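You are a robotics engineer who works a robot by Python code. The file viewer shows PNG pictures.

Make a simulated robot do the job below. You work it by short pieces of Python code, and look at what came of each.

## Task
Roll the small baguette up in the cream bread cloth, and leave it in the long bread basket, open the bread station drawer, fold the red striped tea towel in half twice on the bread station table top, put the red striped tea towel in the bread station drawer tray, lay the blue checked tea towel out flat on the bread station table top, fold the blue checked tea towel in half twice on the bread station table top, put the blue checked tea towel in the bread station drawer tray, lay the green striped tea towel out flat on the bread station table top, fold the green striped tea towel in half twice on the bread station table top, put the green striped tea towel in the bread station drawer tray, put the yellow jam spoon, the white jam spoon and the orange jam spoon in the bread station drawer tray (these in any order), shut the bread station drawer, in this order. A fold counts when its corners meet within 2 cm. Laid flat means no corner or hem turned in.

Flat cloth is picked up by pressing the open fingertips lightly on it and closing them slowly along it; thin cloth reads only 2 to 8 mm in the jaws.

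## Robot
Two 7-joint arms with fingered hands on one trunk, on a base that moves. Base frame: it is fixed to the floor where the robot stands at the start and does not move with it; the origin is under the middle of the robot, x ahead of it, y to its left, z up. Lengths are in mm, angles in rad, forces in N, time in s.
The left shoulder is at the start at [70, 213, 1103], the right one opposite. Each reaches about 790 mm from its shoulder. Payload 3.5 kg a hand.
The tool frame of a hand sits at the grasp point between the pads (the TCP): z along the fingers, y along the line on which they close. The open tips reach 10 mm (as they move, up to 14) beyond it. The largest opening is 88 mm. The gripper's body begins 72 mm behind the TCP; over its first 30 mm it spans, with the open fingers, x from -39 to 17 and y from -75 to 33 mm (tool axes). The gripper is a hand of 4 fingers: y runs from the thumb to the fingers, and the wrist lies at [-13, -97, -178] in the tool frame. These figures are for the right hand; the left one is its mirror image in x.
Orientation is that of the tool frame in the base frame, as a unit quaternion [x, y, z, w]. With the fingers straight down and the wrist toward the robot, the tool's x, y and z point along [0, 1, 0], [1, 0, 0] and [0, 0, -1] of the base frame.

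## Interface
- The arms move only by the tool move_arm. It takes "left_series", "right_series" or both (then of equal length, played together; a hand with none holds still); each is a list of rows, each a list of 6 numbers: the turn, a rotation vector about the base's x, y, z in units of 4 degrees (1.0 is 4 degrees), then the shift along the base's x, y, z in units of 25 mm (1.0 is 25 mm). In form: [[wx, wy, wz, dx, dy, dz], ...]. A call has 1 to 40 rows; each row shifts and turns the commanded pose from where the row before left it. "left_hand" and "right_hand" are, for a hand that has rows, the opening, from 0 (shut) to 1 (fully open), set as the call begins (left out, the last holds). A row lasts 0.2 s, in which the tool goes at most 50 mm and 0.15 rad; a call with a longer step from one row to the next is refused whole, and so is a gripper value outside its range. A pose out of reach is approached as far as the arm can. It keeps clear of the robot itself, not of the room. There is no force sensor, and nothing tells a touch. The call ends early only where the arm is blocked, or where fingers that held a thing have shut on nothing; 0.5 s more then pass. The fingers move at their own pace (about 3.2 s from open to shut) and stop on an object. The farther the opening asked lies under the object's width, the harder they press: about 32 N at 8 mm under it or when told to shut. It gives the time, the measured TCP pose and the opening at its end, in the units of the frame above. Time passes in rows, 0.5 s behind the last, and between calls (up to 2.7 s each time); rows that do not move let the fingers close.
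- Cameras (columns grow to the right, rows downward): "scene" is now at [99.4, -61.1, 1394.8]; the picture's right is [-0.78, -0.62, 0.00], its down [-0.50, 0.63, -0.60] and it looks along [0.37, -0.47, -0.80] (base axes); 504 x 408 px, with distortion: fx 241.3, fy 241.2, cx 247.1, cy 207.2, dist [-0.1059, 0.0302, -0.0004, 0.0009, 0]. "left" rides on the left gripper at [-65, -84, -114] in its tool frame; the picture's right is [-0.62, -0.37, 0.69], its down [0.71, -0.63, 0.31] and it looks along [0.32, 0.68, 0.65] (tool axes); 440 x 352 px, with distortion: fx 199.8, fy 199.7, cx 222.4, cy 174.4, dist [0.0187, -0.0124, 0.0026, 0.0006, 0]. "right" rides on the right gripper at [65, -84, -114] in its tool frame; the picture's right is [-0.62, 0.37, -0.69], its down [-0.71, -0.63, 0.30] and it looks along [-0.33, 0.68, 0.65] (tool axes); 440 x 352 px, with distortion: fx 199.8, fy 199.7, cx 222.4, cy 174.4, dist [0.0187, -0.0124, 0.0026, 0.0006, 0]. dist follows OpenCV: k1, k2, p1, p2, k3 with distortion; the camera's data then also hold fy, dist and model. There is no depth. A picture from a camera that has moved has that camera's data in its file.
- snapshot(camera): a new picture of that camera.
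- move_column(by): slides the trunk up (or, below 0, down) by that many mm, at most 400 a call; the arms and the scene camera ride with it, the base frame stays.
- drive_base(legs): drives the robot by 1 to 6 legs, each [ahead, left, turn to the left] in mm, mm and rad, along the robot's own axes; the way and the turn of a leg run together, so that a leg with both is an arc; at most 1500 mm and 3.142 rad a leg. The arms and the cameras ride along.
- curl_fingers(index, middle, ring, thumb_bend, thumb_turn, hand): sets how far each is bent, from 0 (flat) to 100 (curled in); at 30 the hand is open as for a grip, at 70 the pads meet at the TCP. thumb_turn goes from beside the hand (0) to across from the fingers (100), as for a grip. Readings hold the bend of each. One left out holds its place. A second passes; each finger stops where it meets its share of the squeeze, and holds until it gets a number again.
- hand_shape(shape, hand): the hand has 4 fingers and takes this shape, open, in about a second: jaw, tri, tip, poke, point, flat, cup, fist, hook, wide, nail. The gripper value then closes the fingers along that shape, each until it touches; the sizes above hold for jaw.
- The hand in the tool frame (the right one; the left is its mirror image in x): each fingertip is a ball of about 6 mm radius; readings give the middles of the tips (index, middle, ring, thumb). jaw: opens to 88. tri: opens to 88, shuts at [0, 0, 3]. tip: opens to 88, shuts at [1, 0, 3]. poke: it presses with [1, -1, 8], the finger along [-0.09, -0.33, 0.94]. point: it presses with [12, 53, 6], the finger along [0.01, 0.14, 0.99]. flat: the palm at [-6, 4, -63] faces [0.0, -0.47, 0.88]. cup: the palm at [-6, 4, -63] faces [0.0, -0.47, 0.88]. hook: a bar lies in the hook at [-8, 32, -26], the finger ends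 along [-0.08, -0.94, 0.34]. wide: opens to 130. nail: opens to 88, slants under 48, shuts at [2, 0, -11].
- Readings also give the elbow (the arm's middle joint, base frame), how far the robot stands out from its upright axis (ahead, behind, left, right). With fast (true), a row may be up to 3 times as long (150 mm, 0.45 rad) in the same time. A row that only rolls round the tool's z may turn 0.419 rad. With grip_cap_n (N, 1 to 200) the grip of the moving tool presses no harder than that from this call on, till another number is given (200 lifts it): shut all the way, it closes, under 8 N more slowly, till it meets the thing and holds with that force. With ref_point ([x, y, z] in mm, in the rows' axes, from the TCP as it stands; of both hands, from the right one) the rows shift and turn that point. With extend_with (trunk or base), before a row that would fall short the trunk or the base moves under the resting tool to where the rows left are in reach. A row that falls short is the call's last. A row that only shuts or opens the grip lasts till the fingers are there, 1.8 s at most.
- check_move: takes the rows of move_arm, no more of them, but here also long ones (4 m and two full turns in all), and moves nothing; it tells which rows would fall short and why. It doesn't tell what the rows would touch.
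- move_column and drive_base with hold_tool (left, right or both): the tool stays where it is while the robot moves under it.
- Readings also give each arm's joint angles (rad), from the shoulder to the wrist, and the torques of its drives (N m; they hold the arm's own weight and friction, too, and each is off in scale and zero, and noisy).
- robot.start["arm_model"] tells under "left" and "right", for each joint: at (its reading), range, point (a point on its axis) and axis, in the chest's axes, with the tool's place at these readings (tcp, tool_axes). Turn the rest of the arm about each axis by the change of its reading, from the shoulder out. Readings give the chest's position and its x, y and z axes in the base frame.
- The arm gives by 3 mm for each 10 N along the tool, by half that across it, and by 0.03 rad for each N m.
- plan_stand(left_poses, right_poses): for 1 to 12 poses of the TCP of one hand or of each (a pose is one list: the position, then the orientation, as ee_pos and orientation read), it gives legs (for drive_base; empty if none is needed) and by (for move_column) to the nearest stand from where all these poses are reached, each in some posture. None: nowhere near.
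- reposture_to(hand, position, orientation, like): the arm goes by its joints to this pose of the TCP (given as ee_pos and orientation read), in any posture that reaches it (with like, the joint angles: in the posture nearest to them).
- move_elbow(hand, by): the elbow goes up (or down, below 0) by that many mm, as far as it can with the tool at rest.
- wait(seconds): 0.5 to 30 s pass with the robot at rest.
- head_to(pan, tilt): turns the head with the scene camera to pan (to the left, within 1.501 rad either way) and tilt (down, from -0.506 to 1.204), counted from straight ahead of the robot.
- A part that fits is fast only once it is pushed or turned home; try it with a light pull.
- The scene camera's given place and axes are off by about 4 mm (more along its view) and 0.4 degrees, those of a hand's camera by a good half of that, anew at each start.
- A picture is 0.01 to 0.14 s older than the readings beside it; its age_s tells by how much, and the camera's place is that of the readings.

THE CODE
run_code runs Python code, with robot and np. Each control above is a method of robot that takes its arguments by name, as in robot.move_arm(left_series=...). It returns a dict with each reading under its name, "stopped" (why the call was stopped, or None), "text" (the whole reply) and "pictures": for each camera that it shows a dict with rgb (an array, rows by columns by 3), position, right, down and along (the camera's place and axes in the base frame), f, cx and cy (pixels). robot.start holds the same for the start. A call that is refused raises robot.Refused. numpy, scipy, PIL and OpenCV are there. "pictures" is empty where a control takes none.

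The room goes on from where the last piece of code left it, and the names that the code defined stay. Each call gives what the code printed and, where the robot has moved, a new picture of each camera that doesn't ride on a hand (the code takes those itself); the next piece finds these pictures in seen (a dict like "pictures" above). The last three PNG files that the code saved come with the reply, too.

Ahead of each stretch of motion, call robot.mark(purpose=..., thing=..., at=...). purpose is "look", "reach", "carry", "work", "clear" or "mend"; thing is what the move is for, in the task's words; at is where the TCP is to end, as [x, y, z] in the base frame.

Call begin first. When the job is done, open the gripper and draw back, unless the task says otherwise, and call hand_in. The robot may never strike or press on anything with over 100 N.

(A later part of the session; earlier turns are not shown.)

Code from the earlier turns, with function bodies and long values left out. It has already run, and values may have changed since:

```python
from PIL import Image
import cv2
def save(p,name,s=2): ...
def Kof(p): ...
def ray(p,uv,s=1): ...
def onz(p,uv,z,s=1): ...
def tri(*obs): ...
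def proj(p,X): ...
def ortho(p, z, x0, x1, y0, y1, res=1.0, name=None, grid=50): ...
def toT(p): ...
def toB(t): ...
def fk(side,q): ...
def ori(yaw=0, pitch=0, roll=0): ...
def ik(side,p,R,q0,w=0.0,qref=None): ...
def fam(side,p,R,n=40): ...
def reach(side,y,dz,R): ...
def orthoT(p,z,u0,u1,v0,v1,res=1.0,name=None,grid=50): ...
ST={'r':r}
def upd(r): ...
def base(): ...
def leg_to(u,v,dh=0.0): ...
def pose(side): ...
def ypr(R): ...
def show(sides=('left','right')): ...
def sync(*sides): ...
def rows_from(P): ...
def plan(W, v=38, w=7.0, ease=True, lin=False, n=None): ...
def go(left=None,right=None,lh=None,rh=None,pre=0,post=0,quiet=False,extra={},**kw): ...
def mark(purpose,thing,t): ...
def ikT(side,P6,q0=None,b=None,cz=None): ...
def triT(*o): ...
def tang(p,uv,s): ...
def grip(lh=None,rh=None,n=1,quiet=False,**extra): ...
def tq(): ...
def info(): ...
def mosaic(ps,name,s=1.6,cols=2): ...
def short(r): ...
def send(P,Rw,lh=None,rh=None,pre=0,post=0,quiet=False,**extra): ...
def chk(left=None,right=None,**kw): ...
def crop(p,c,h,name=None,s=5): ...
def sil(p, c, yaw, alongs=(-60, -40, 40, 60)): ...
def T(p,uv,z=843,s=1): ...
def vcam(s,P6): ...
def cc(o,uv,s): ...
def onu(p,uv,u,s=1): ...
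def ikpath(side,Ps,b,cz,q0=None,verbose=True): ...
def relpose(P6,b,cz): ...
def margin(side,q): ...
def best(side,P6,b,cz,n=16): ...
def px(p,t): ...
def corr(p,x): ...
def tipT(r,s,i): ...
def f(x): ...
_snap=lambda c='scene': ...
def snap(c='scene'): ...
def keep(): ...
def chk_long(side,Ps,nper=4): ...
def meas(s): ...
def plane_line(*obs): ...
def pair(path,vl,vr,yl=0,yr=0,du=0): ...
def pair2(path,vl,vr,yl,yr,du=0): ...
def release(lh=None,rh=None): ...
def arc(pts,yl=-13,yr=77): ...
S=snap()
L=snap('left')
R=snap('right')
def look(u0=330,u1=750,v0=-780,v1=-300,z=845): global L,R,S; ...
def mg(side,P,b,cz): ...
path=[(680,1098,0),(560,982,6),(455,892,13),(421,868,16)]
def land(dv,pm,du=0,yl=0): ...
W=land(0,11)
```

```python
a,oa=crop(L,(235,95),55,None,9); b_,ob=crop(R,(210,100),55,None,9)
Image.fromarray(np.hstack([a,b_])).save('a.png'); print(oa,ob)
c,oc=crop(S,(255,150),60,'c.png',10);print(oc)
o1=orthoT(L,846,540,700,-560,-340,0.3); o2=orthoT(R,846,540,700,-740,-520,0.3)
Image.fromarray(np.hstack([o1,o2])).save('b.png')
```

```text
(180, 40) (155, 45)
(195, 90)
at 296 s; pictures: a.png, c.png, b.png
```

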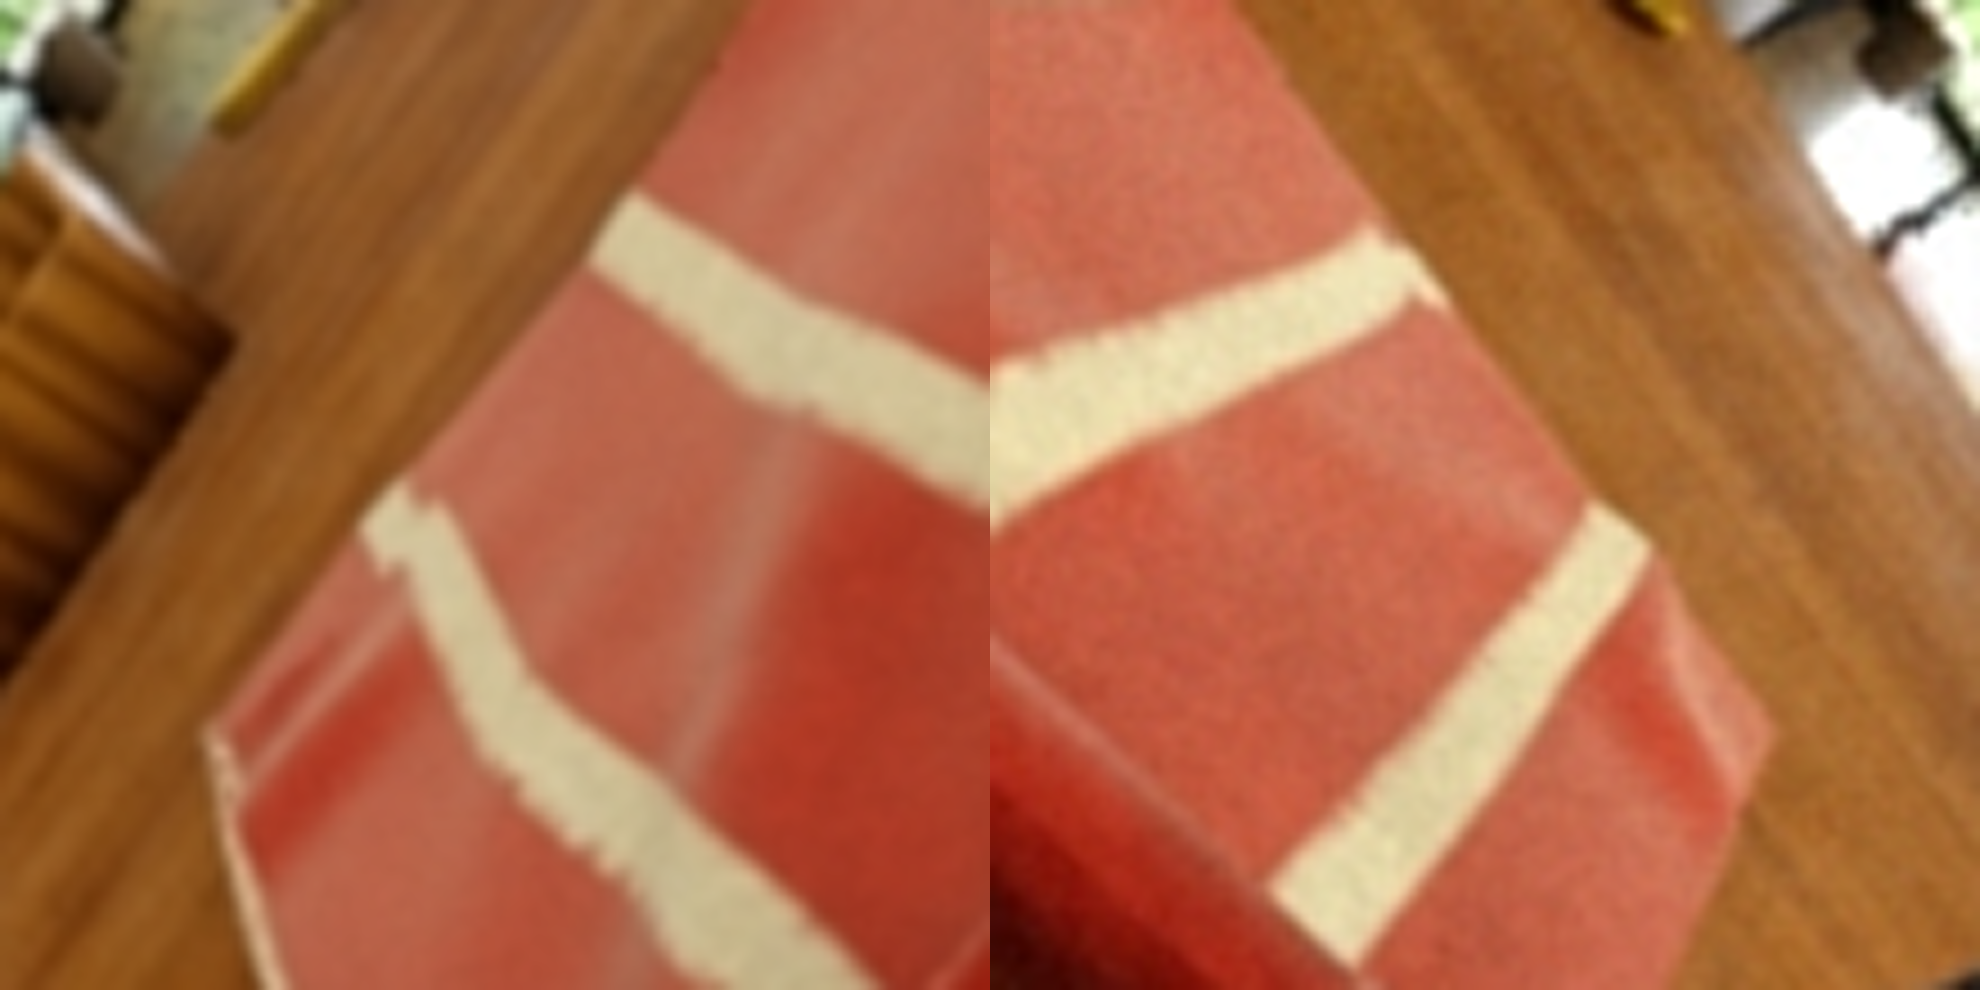

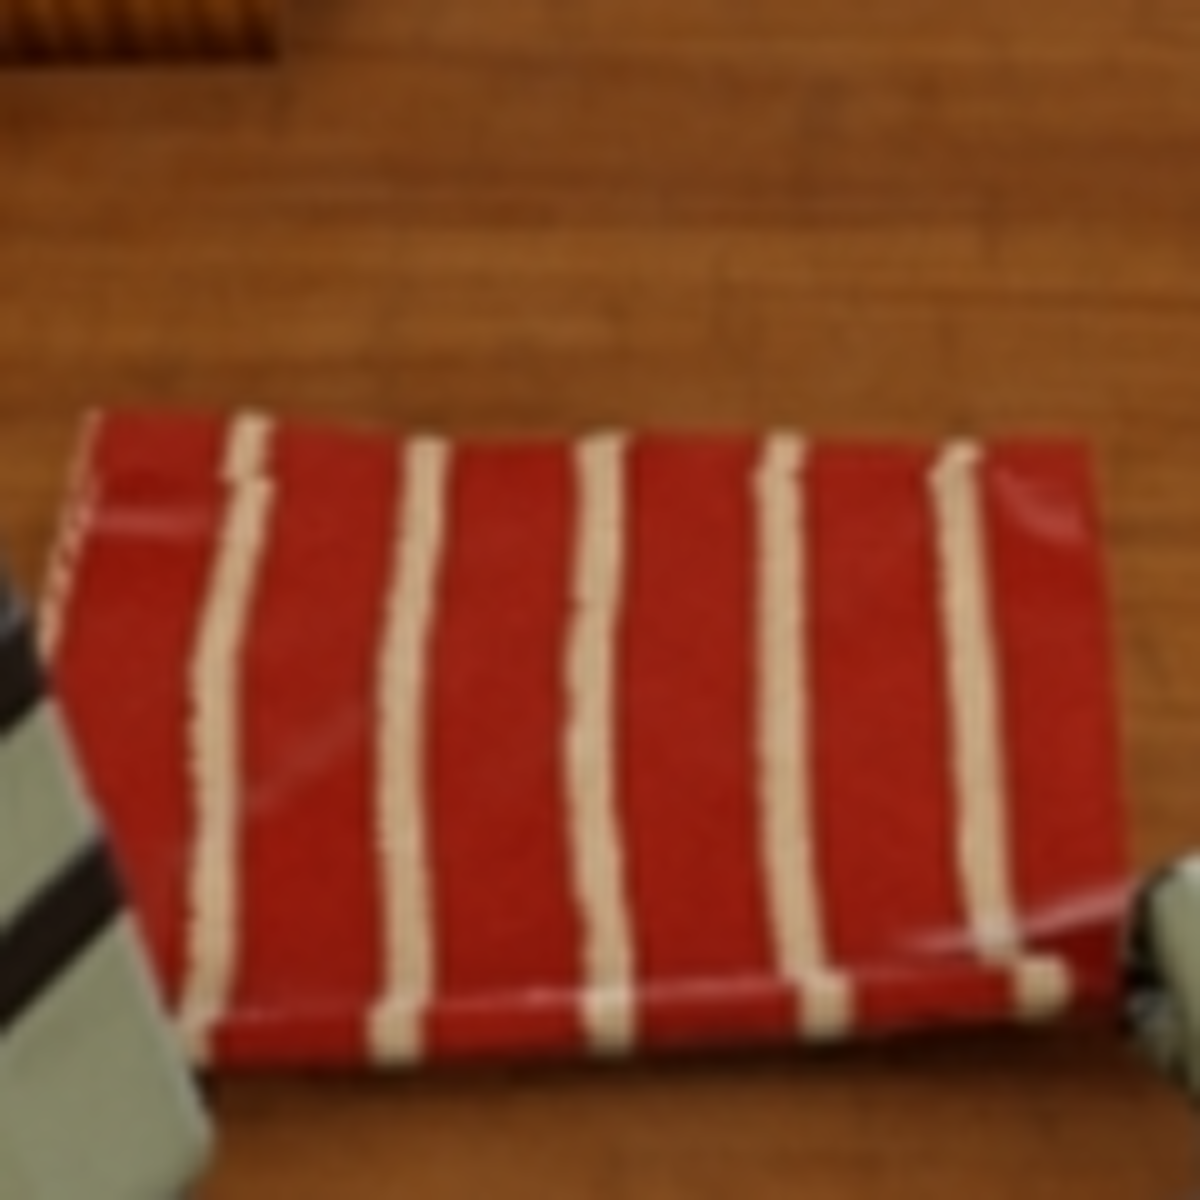

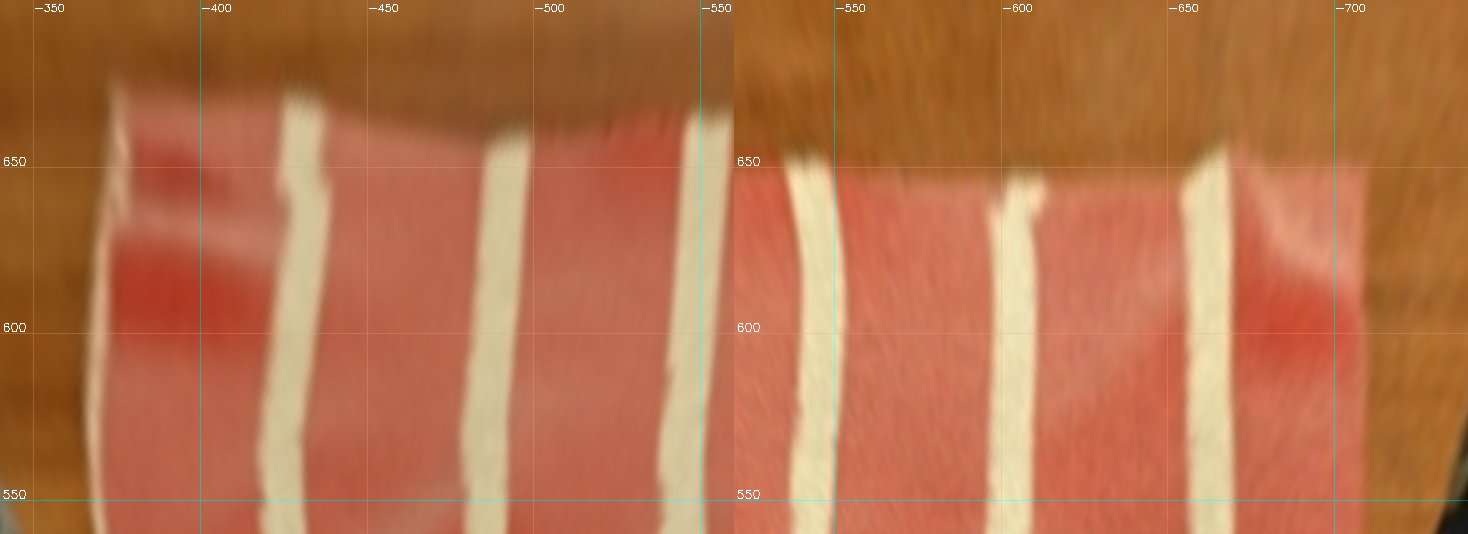

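```python
mark('clear','red striped tea towel',[430,-720,915])
release(lh=0.4,rh=0.4)
Wl=[[421,-372,895,0,8,0],[520,-365,915,-5,3,0],[622,-388,900,0,0,0]]
Wr=[[421,-708,895,0,8,0],[520,-690,925,45,3,0],[640,-575,915,90,0,0]]
if chk(left=Wl,right=Wr):
    mark('mend','red striped tea towel',Wl[-1])
    go(left=Wl,right=Wr)
    look(340,760,-780,-300)
```

```text
gaps 35.7 36.1
16 rows: every row is in reach
t 301.4 stopped None base [  35.6  -520.34    0.01] chest z 1223.1
  left [ 622.4 -388.5  901. ] ypr [-0.1  0.2  0. ] gap 35.5 bend [53.0, 93.0, 95.0, 54.0, 100.0] elbow [ 385. -260. 1309.] q [ 1.95  0.2   0.56  1.62  0.5   0.31 -0.19]
  right [ 640.1 -575.9  916.7] ypr [89.7  0.1  0.1] gap 36.1 bend [53.0, 93.0, 95.0, 53.0, 100.0] elbow [ 403. -762. 1217.] q [ 1.6   0.19  1.01  0.78  0.58 -0.84 -2.1 ]
   err left [ 0.4 -0.5  1.  -0.1  0.2  0. ]
   err right [ 0.1 -0.9  1.7 -0.3  0.1  0.1]
at 301 s; pictures: scene, m.png, o1.png
```

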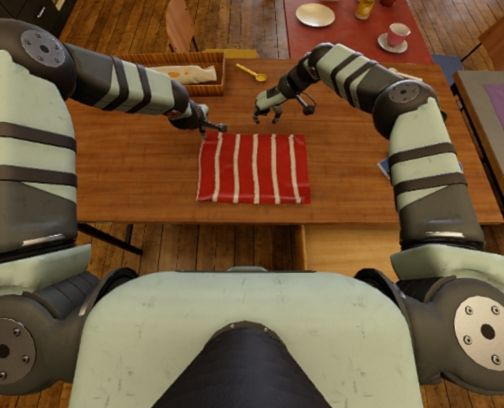

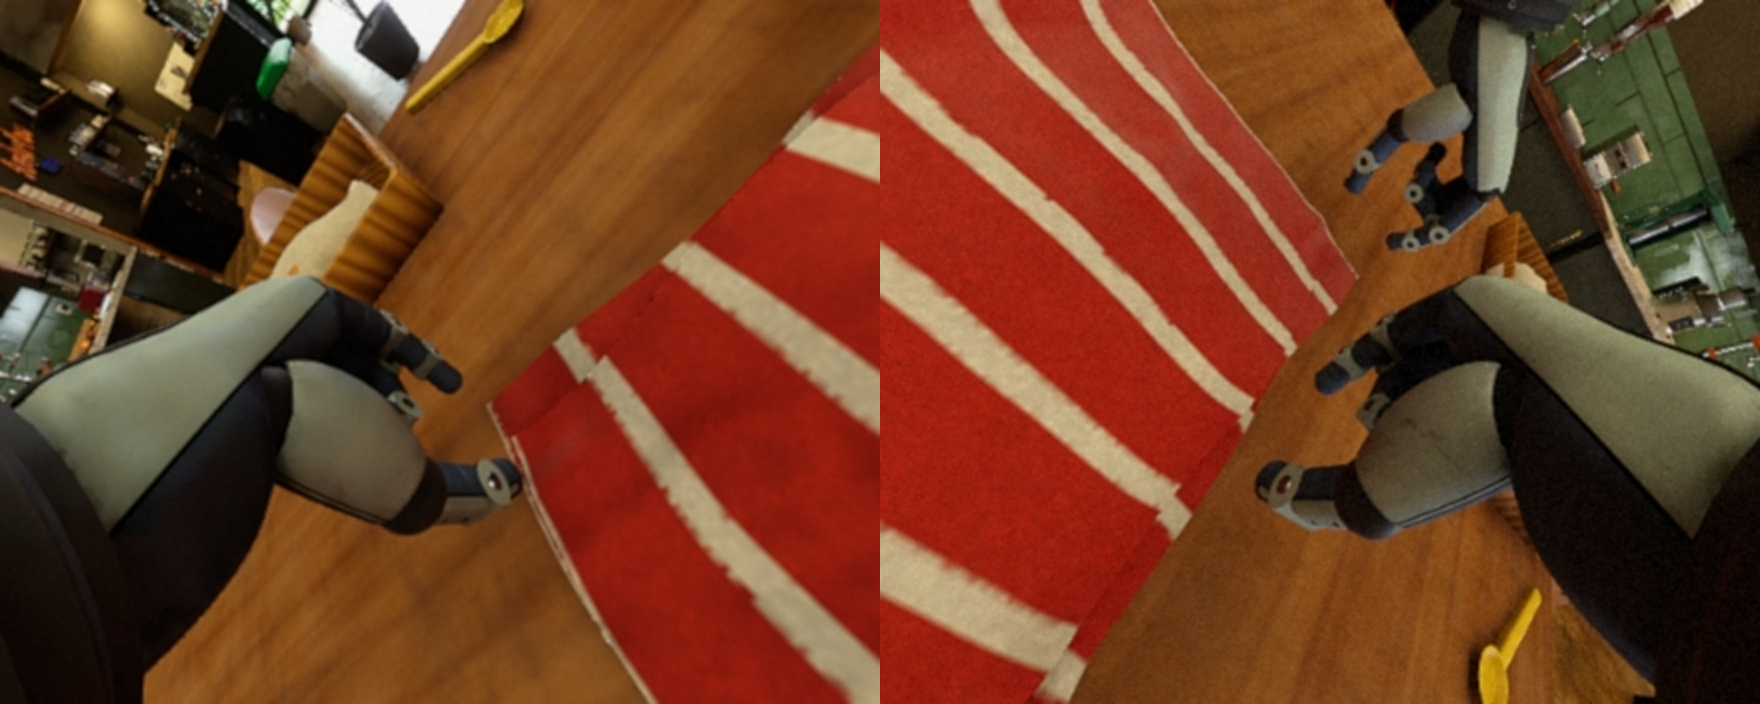

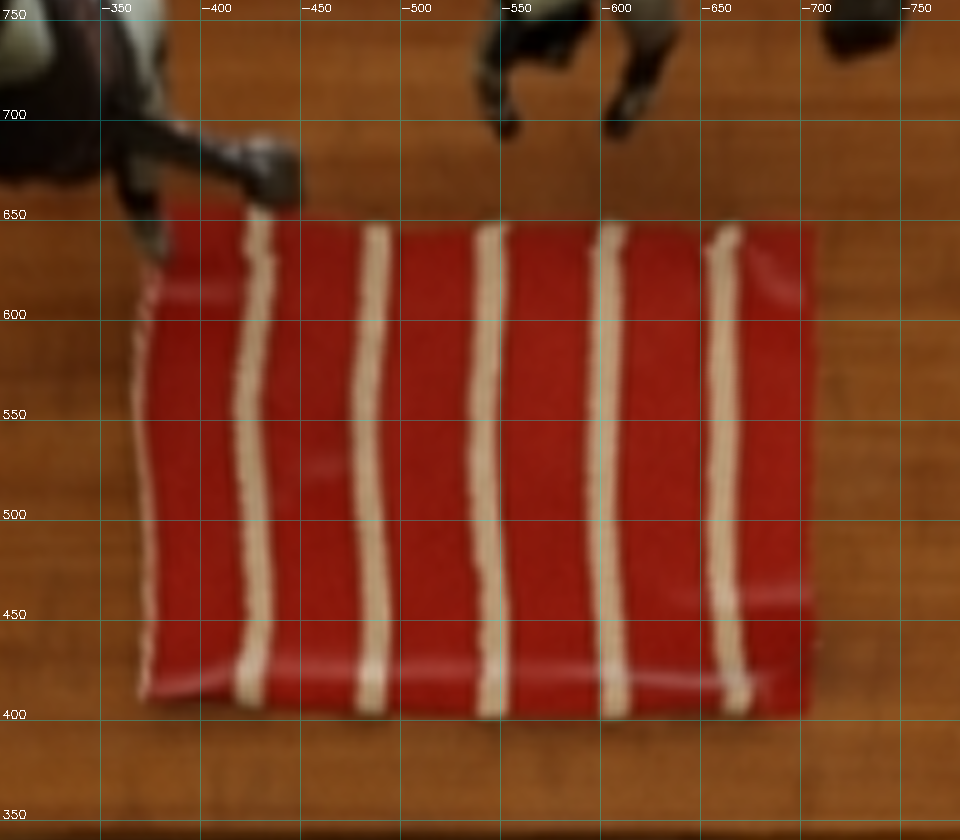

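```python
def enh(im,lo=1,hi=99):
    g=im[...,0].astype(float); g=cv2.GaussianBlur(g,(0,0),1.0); d=g-cv2.GaussianBlur(g,(0,0),8)
    return np.clip(im.astype(float)+3*d[...,None],0,255).astype(np.uint8)
o1=orthoT(L,844,570,690,-560,-350,0.25,grid=20); o2=orthoT(R,844,570,690,-660,-450,0.25,grid=20)
Image.fromarray(np.vstack([enh(o1),enh(o2)])).save('b.png')
print('L: bottom corner',T(L,(488,405),843,2),'top corner',T(L,(513,437),846,2))
print('R: left bottom corner',T(R,(1359-880,277),843,2))
```

```text
L: bottom corner [ 662.5 -373.2  843. ] top corner [ 635.6 -377.2  846. ]
R: left bottom corner [ 661.8 -372.7  843. ]
at 301 s; pictures: b.png
```

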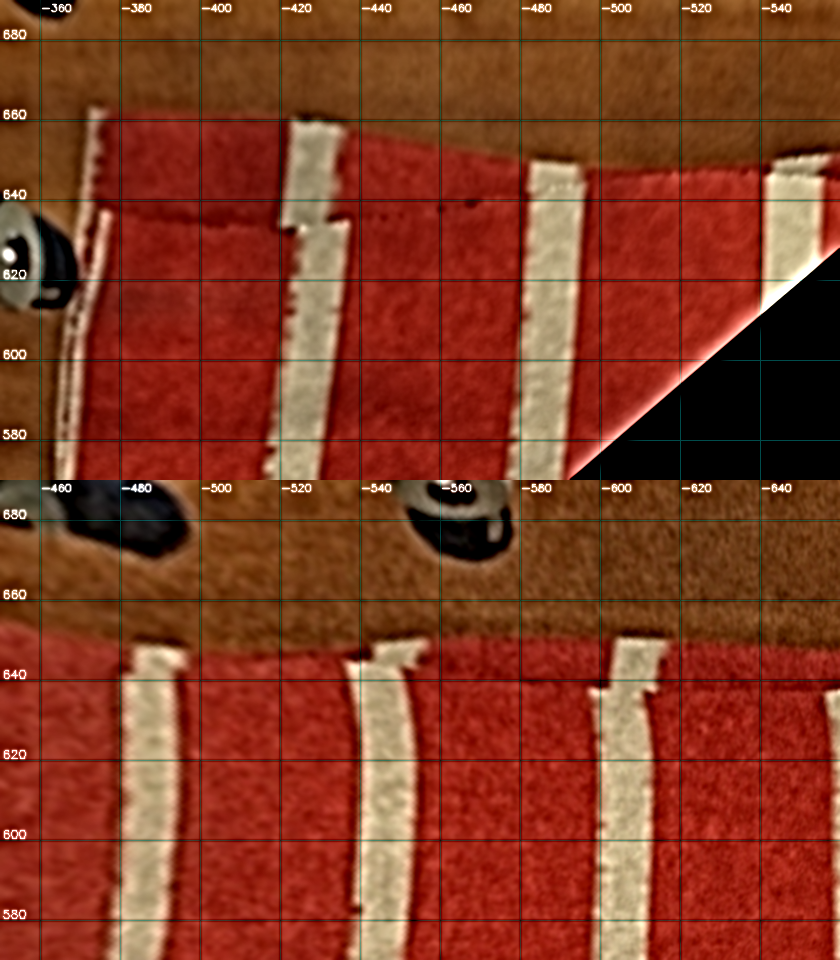

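```python
print(ST['r']['left_fingertips'])
Lg=[635,-389,851.5,0,0,0]
mark('mend','red striped tea towel',Lg)
go(left=[[635,-389,865,0,0,0],Lg],v=18)
print(ST['r']['left_fingertips'])
upd(robot.curl_fingers(thumb_bend=72,hand='left')); show(('left',)); print(ST['r']['left_fingertips'])
look(340,760,-780,-300)
o1=orthoT(L,844,570,690,-560,-350,0.25,grid=20); o2=orthoT(R,844,570,690,-560,-350,0.25,grid=20)
Image.fromarray(np.vstack([enh(o1),enh(o2)])).save('b.png')
```

```text
[[-0.4, 23.8, 3.1], [7.6, -3.2, -38.6], [21.5, -6.2, -46.6], [-0.1, -24.4, 1.7]]
t 302.6 stopped None base [  35.7  -520.32    0.01] chest z 1221.7
  left [ 634.7 -389.   854.3] ypr [ 0.1 -0.   0. ] gap 35.7 bend [53.0, 93.0, 95.0, 54.0, 100.0] elbow [ 396. -270. 1266.] q [ 1.8   0.17  0.54  1.46  0.44  0.31 -0.24]
   err left [-0.3 -0.   2.8  0.1 -0.   0. ]
[[-0.4, 23.8, 3.1], [7.6, -3.2, -38.6], [21.5, -6.2, -46.6], [-0.1, -24.4, 1.7]]
t 303.6 stopped None base [  35.6  -520.34    0.01] chest z 1221.6
  left [ 634.8 -389.3  854.3] ypr [-0.1  0.  -0.2] gap 13.9 bend [53.0, 93.0, 95.0, 72.0, 100.0] elbow [ 396. -270. 1266.] q [ 1.81  0.17  0.54  1.46  0.44  0.31 -0.24]
[[-0.4, 23.8, 3.1], [7.6, -3.2, -38.6], [21.5, -6.2, -46.6], [-1.9, -4.7, 2.0]]
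at 304 s; pictures: scene, m.png, o1.png, b.png
```

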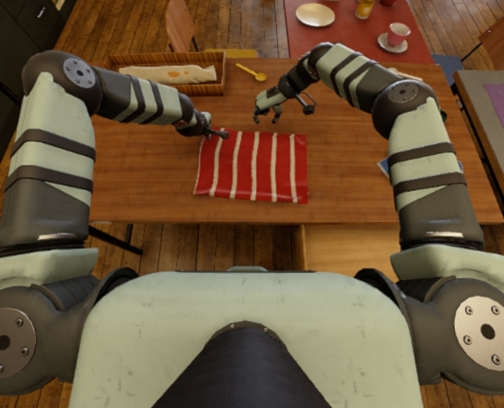

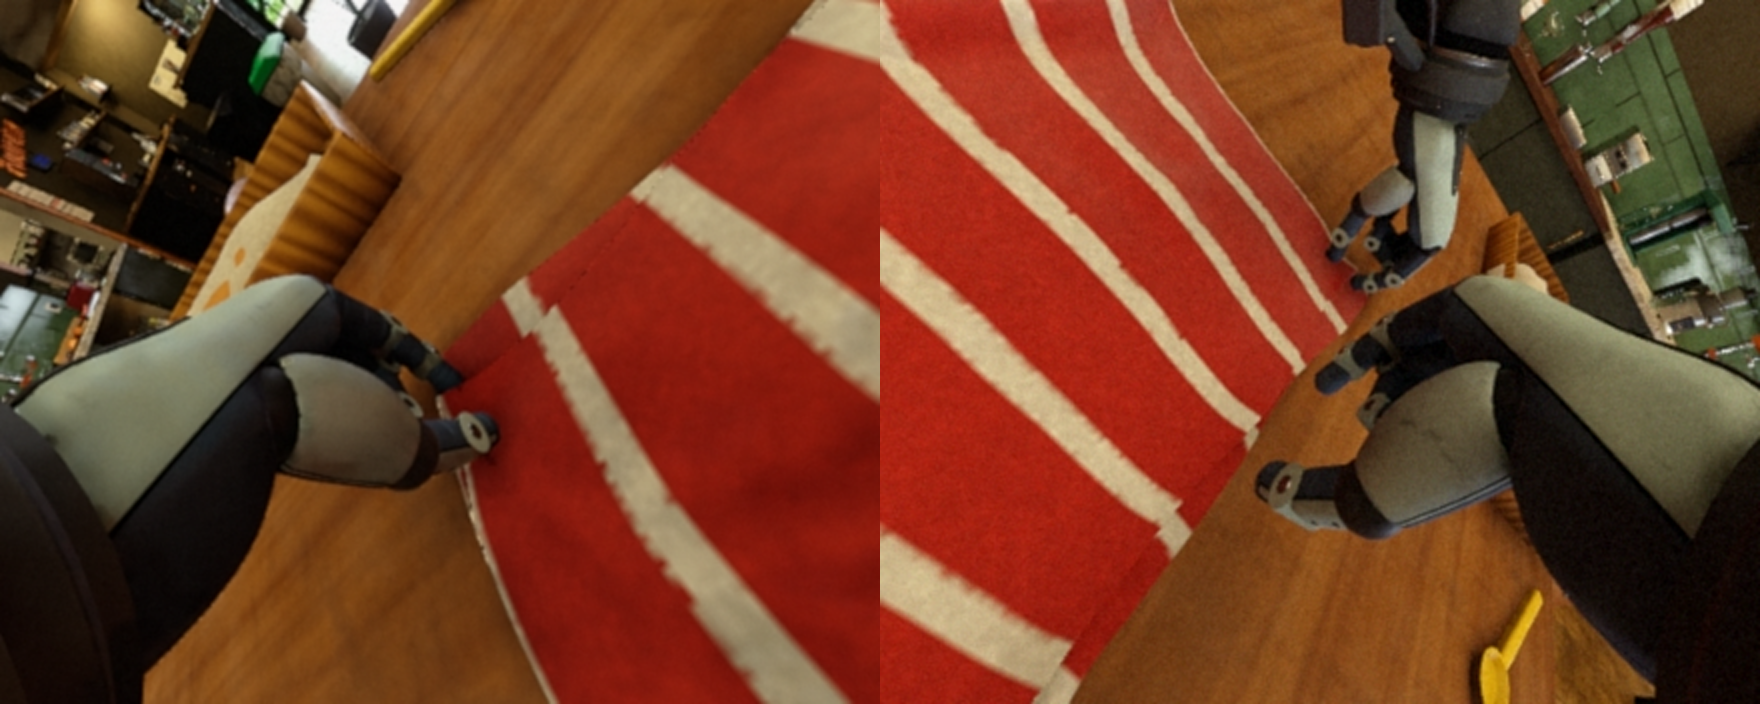

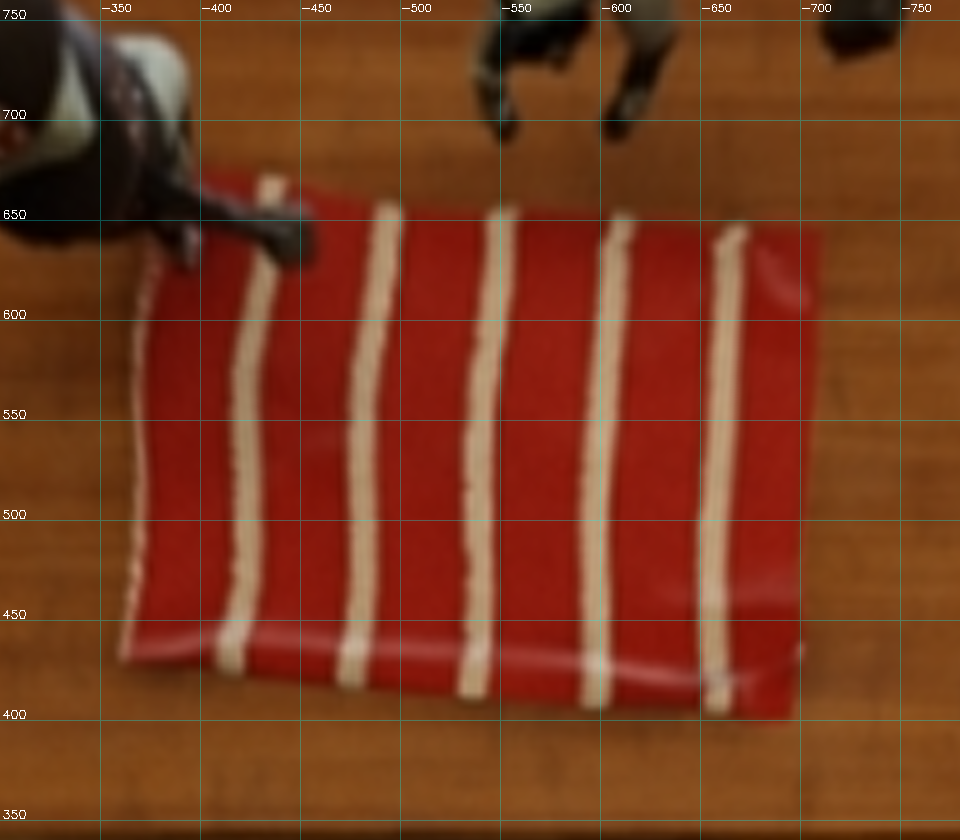

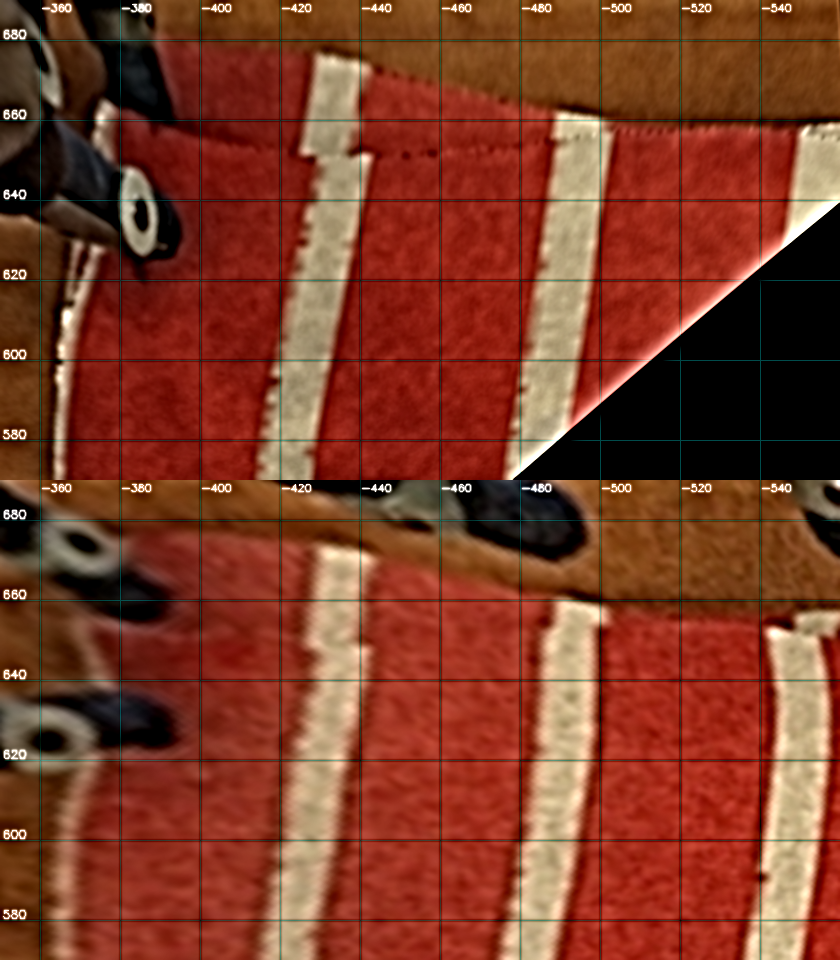

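```python
Wl=[[635,-389,885,0,0,0],[520,-450,915,-45,0,0],[421,-533,890,-93,0,0]]
Wr=[[640,-572,912,90,0,0],[642,-558,900,88,0,0],[644,-546,885,87,0,0]]
if chk(left=Wl,right=Wr):
    mark('reach','red striped tea towel',Wr[-1])
    go(left=Wl[:1],right=Wr[:1],v=20,quiet=True)
    go(left=Wl[1:],right=Wr[1:],lh=0.5,rh=0.5)
    print(ST['r']['left_fingertips'],ST['r']['right_fingertips'])
    look(340,760,-780,-300)
    o1=orthoT(L,850,380,500,-640,-430,0.25,grid=20); o2=orthoT(R,844,580,700,-640,-430,0.25,grid=20)
    Image.fromarray(np.vstack([enh(o2),enh(o1)])).save('b.png')
```

```text
17 rows: every row is in reach
t 308.1 stopped None base [  35.7  -520.32    0.01] chest z 1222.3
  left [ 420.7 -533.4  891.1] ypr [-92.8   0.1  -0.2] gap 41.2 bend [50.0, 93.0, 95.0, 51.0, 100.0] elbow [ 385. -288. 1320.] q [ 1.99  0.11  0.48  1.92 -0.17 -0.09 -1.5 ]
  right [ 644.  -546.8  885.9] ypr [86.6  0.  -0.2] gap 42.4 bend [50.0, 93.0, 95.0, 53.0, 100.0] elbow [ 403. -735. 1192.] q [ 1.52  0.1   1.01  0.68  0.53 -0.79 -2.03]
   err left [-0.3 -0.4  1.1  0.2  0.1 -0.2]
   err right [ 0.  -0.8  0.9 -0.4  0.  -0.2]
[[-0.3, 26.7, 2.9], [7.6, -3.2, -38.6], [21.5, -6.2, -46.6], [-0.3, -28.2, 3.0]] [[-0.2, 28.2, 3.0], [-7.3, -3.2, -38.8], [-21.6, -6.0, -46.8], [0.1, -28.6, 2.7]]
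at 308 s; pictures: scene, m.png, o1.png, b.png
```

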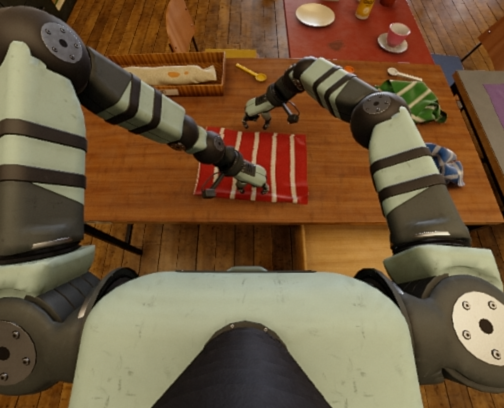

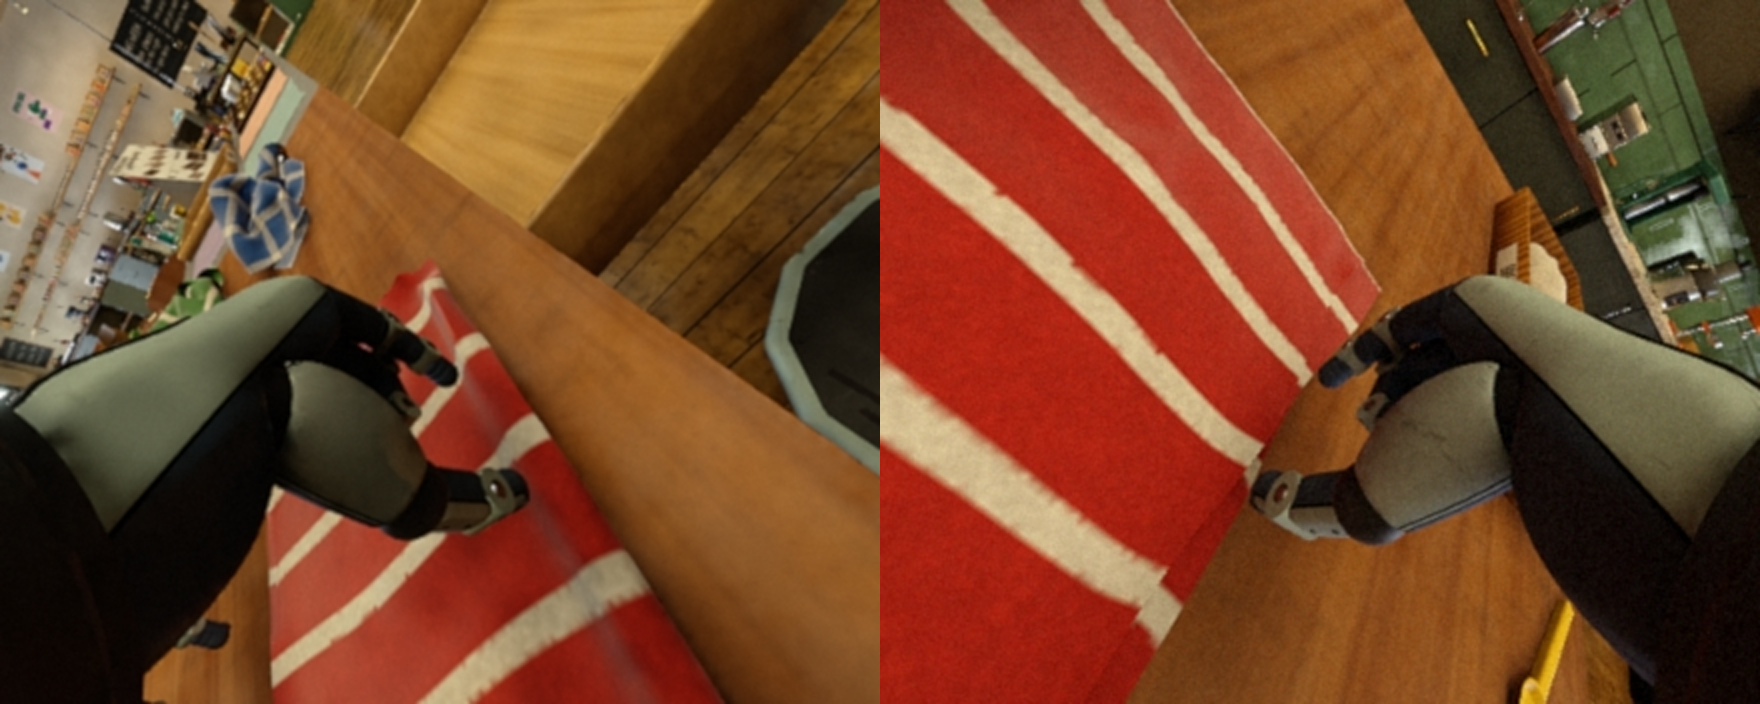

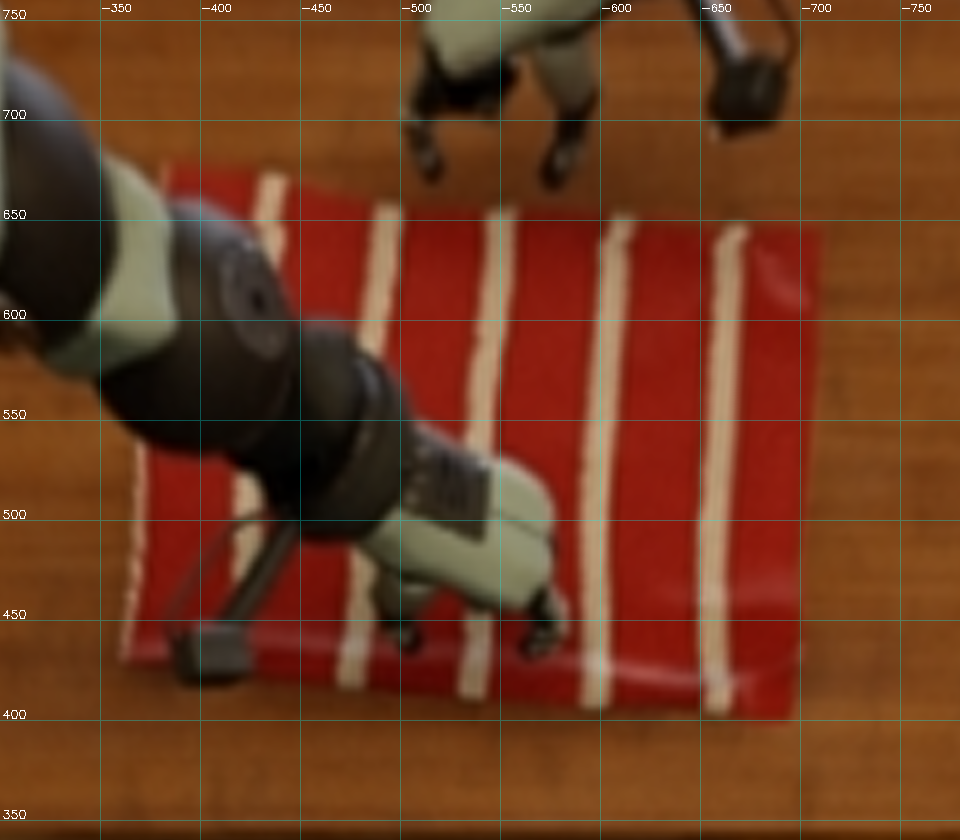

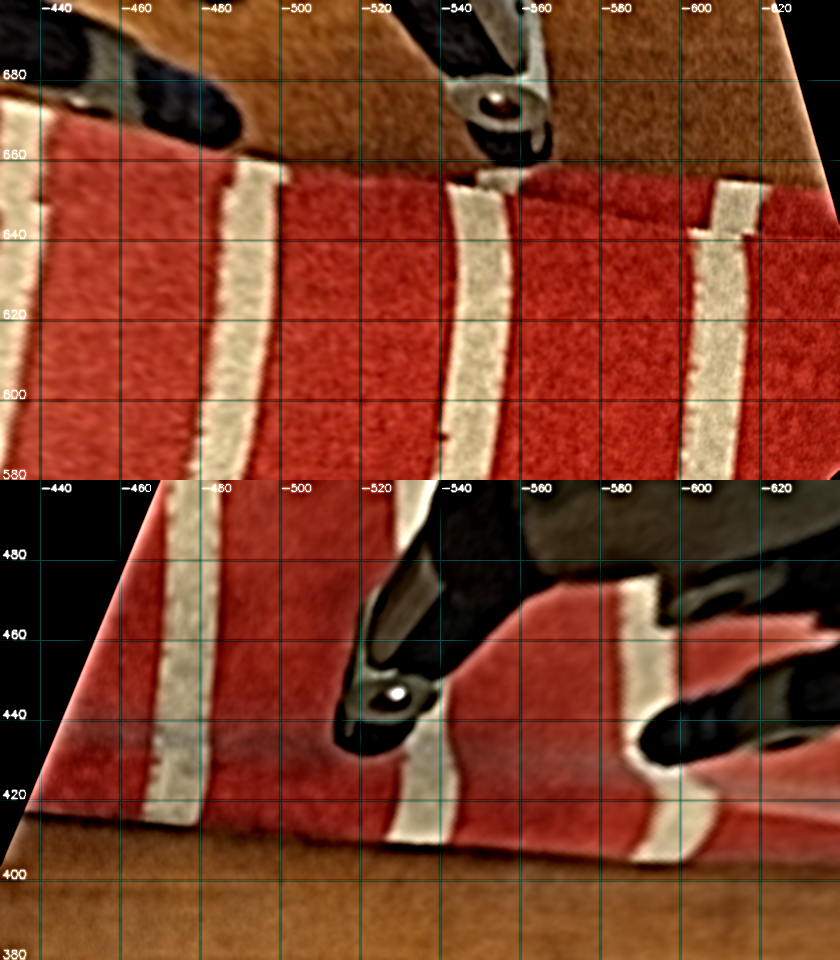

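```python
Lg=[420,-532,850,-93,0,0]; Rg=[643,-546.5,848,87,0,0]
mark('reach','red striped tea towel',Rg)
go(left=[Lg],right=[Rg],v=14)
grip(lh=0,rh=0,grip_cap_n=22)
if max(ST['r']['left_finger_gap'],ST['r']['right_finger_gap'])>9: grip(lh=0,rh=0)
look(340,760,-780,-300)
a,oa=crop(L,(250,210),70,None,7); b_,ob=crop(R,(190,210),70,None,7)
Image.fromarray(np.hstack([a,b_])).save('a.png')
```

```text
t 309.2 stopped None base [  35.7  -520.32    0.01] chest z 1222.9
  left [ 419.  -532.2  852.2] ypr [-92.8   0.3  -0.2] gap 41.6 bend [50.0, 93.0, 95.0, 51.0, 100.0] elbow [ 395. -290. 1284.] q [ 1.87  0.09  0.47  1.84 -0.18 -0.06 -1.56]
  right [ 643.4 -546.3  852.6] ypr [86.6 -0.1 -0.5] gap 42.6 bend [50.0, 93.0, 95.0, 52.0, 100.0] elbow [ 398. -717. 1164.] q [ 1.43  0.03  0.96  0.53  0.45 -0.84 -2.03]
   err left [-1.  -0.2  2.2  0.2  0.3 -0.2]
   err right [ 0.4  0.2  4.6 -0.4 -0.1 -0.5]
t 312.1 stopped None base [  35.62 -520.44    0.01] chest z 1222.7
  left [ 418.7 -532.7  852.7] ypr [-92.8   0.3  -0.2] gap 0.0 bend [69.0, 98.0, 99.0, 70.0, 100.0] elbow [ 395. -290. 1284.] q [ 1.87  0.09  0.47  1.84 -0.18 -0.06 -1.56]
  right [ 643.4 -546.7  853.1] ypr [86.6 -0.1 -0.5] gap 0.0 bend [69.0, 97.0, 99.0, 68.0, 100.0] elbow [ 398. -717. 1164.] q [ 1.43  0.03  0.96  0.53  0.45 -0.84 -2.03]
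   tips [[-2.3, 1.9, 2.5], [6.9, -3.6, -45.9], [22.1, -5.8, -51.4], [2.1, -8.0, 3.2]] err [-1.3 -0.7  2.7  0.2  0.3 -0.2]
   tips [[1.2, 4.1, 3.3], [-7.1, -2.1, -44.8], [-21.4, -6.0, -51.6], [-0.7, -10.1, 2.8]] err [ 0.4 -0.2  5.1 -0.4 -0.1 -0.5]
at 313 s; pictures: scene, m.png, o1.png, a.png
```

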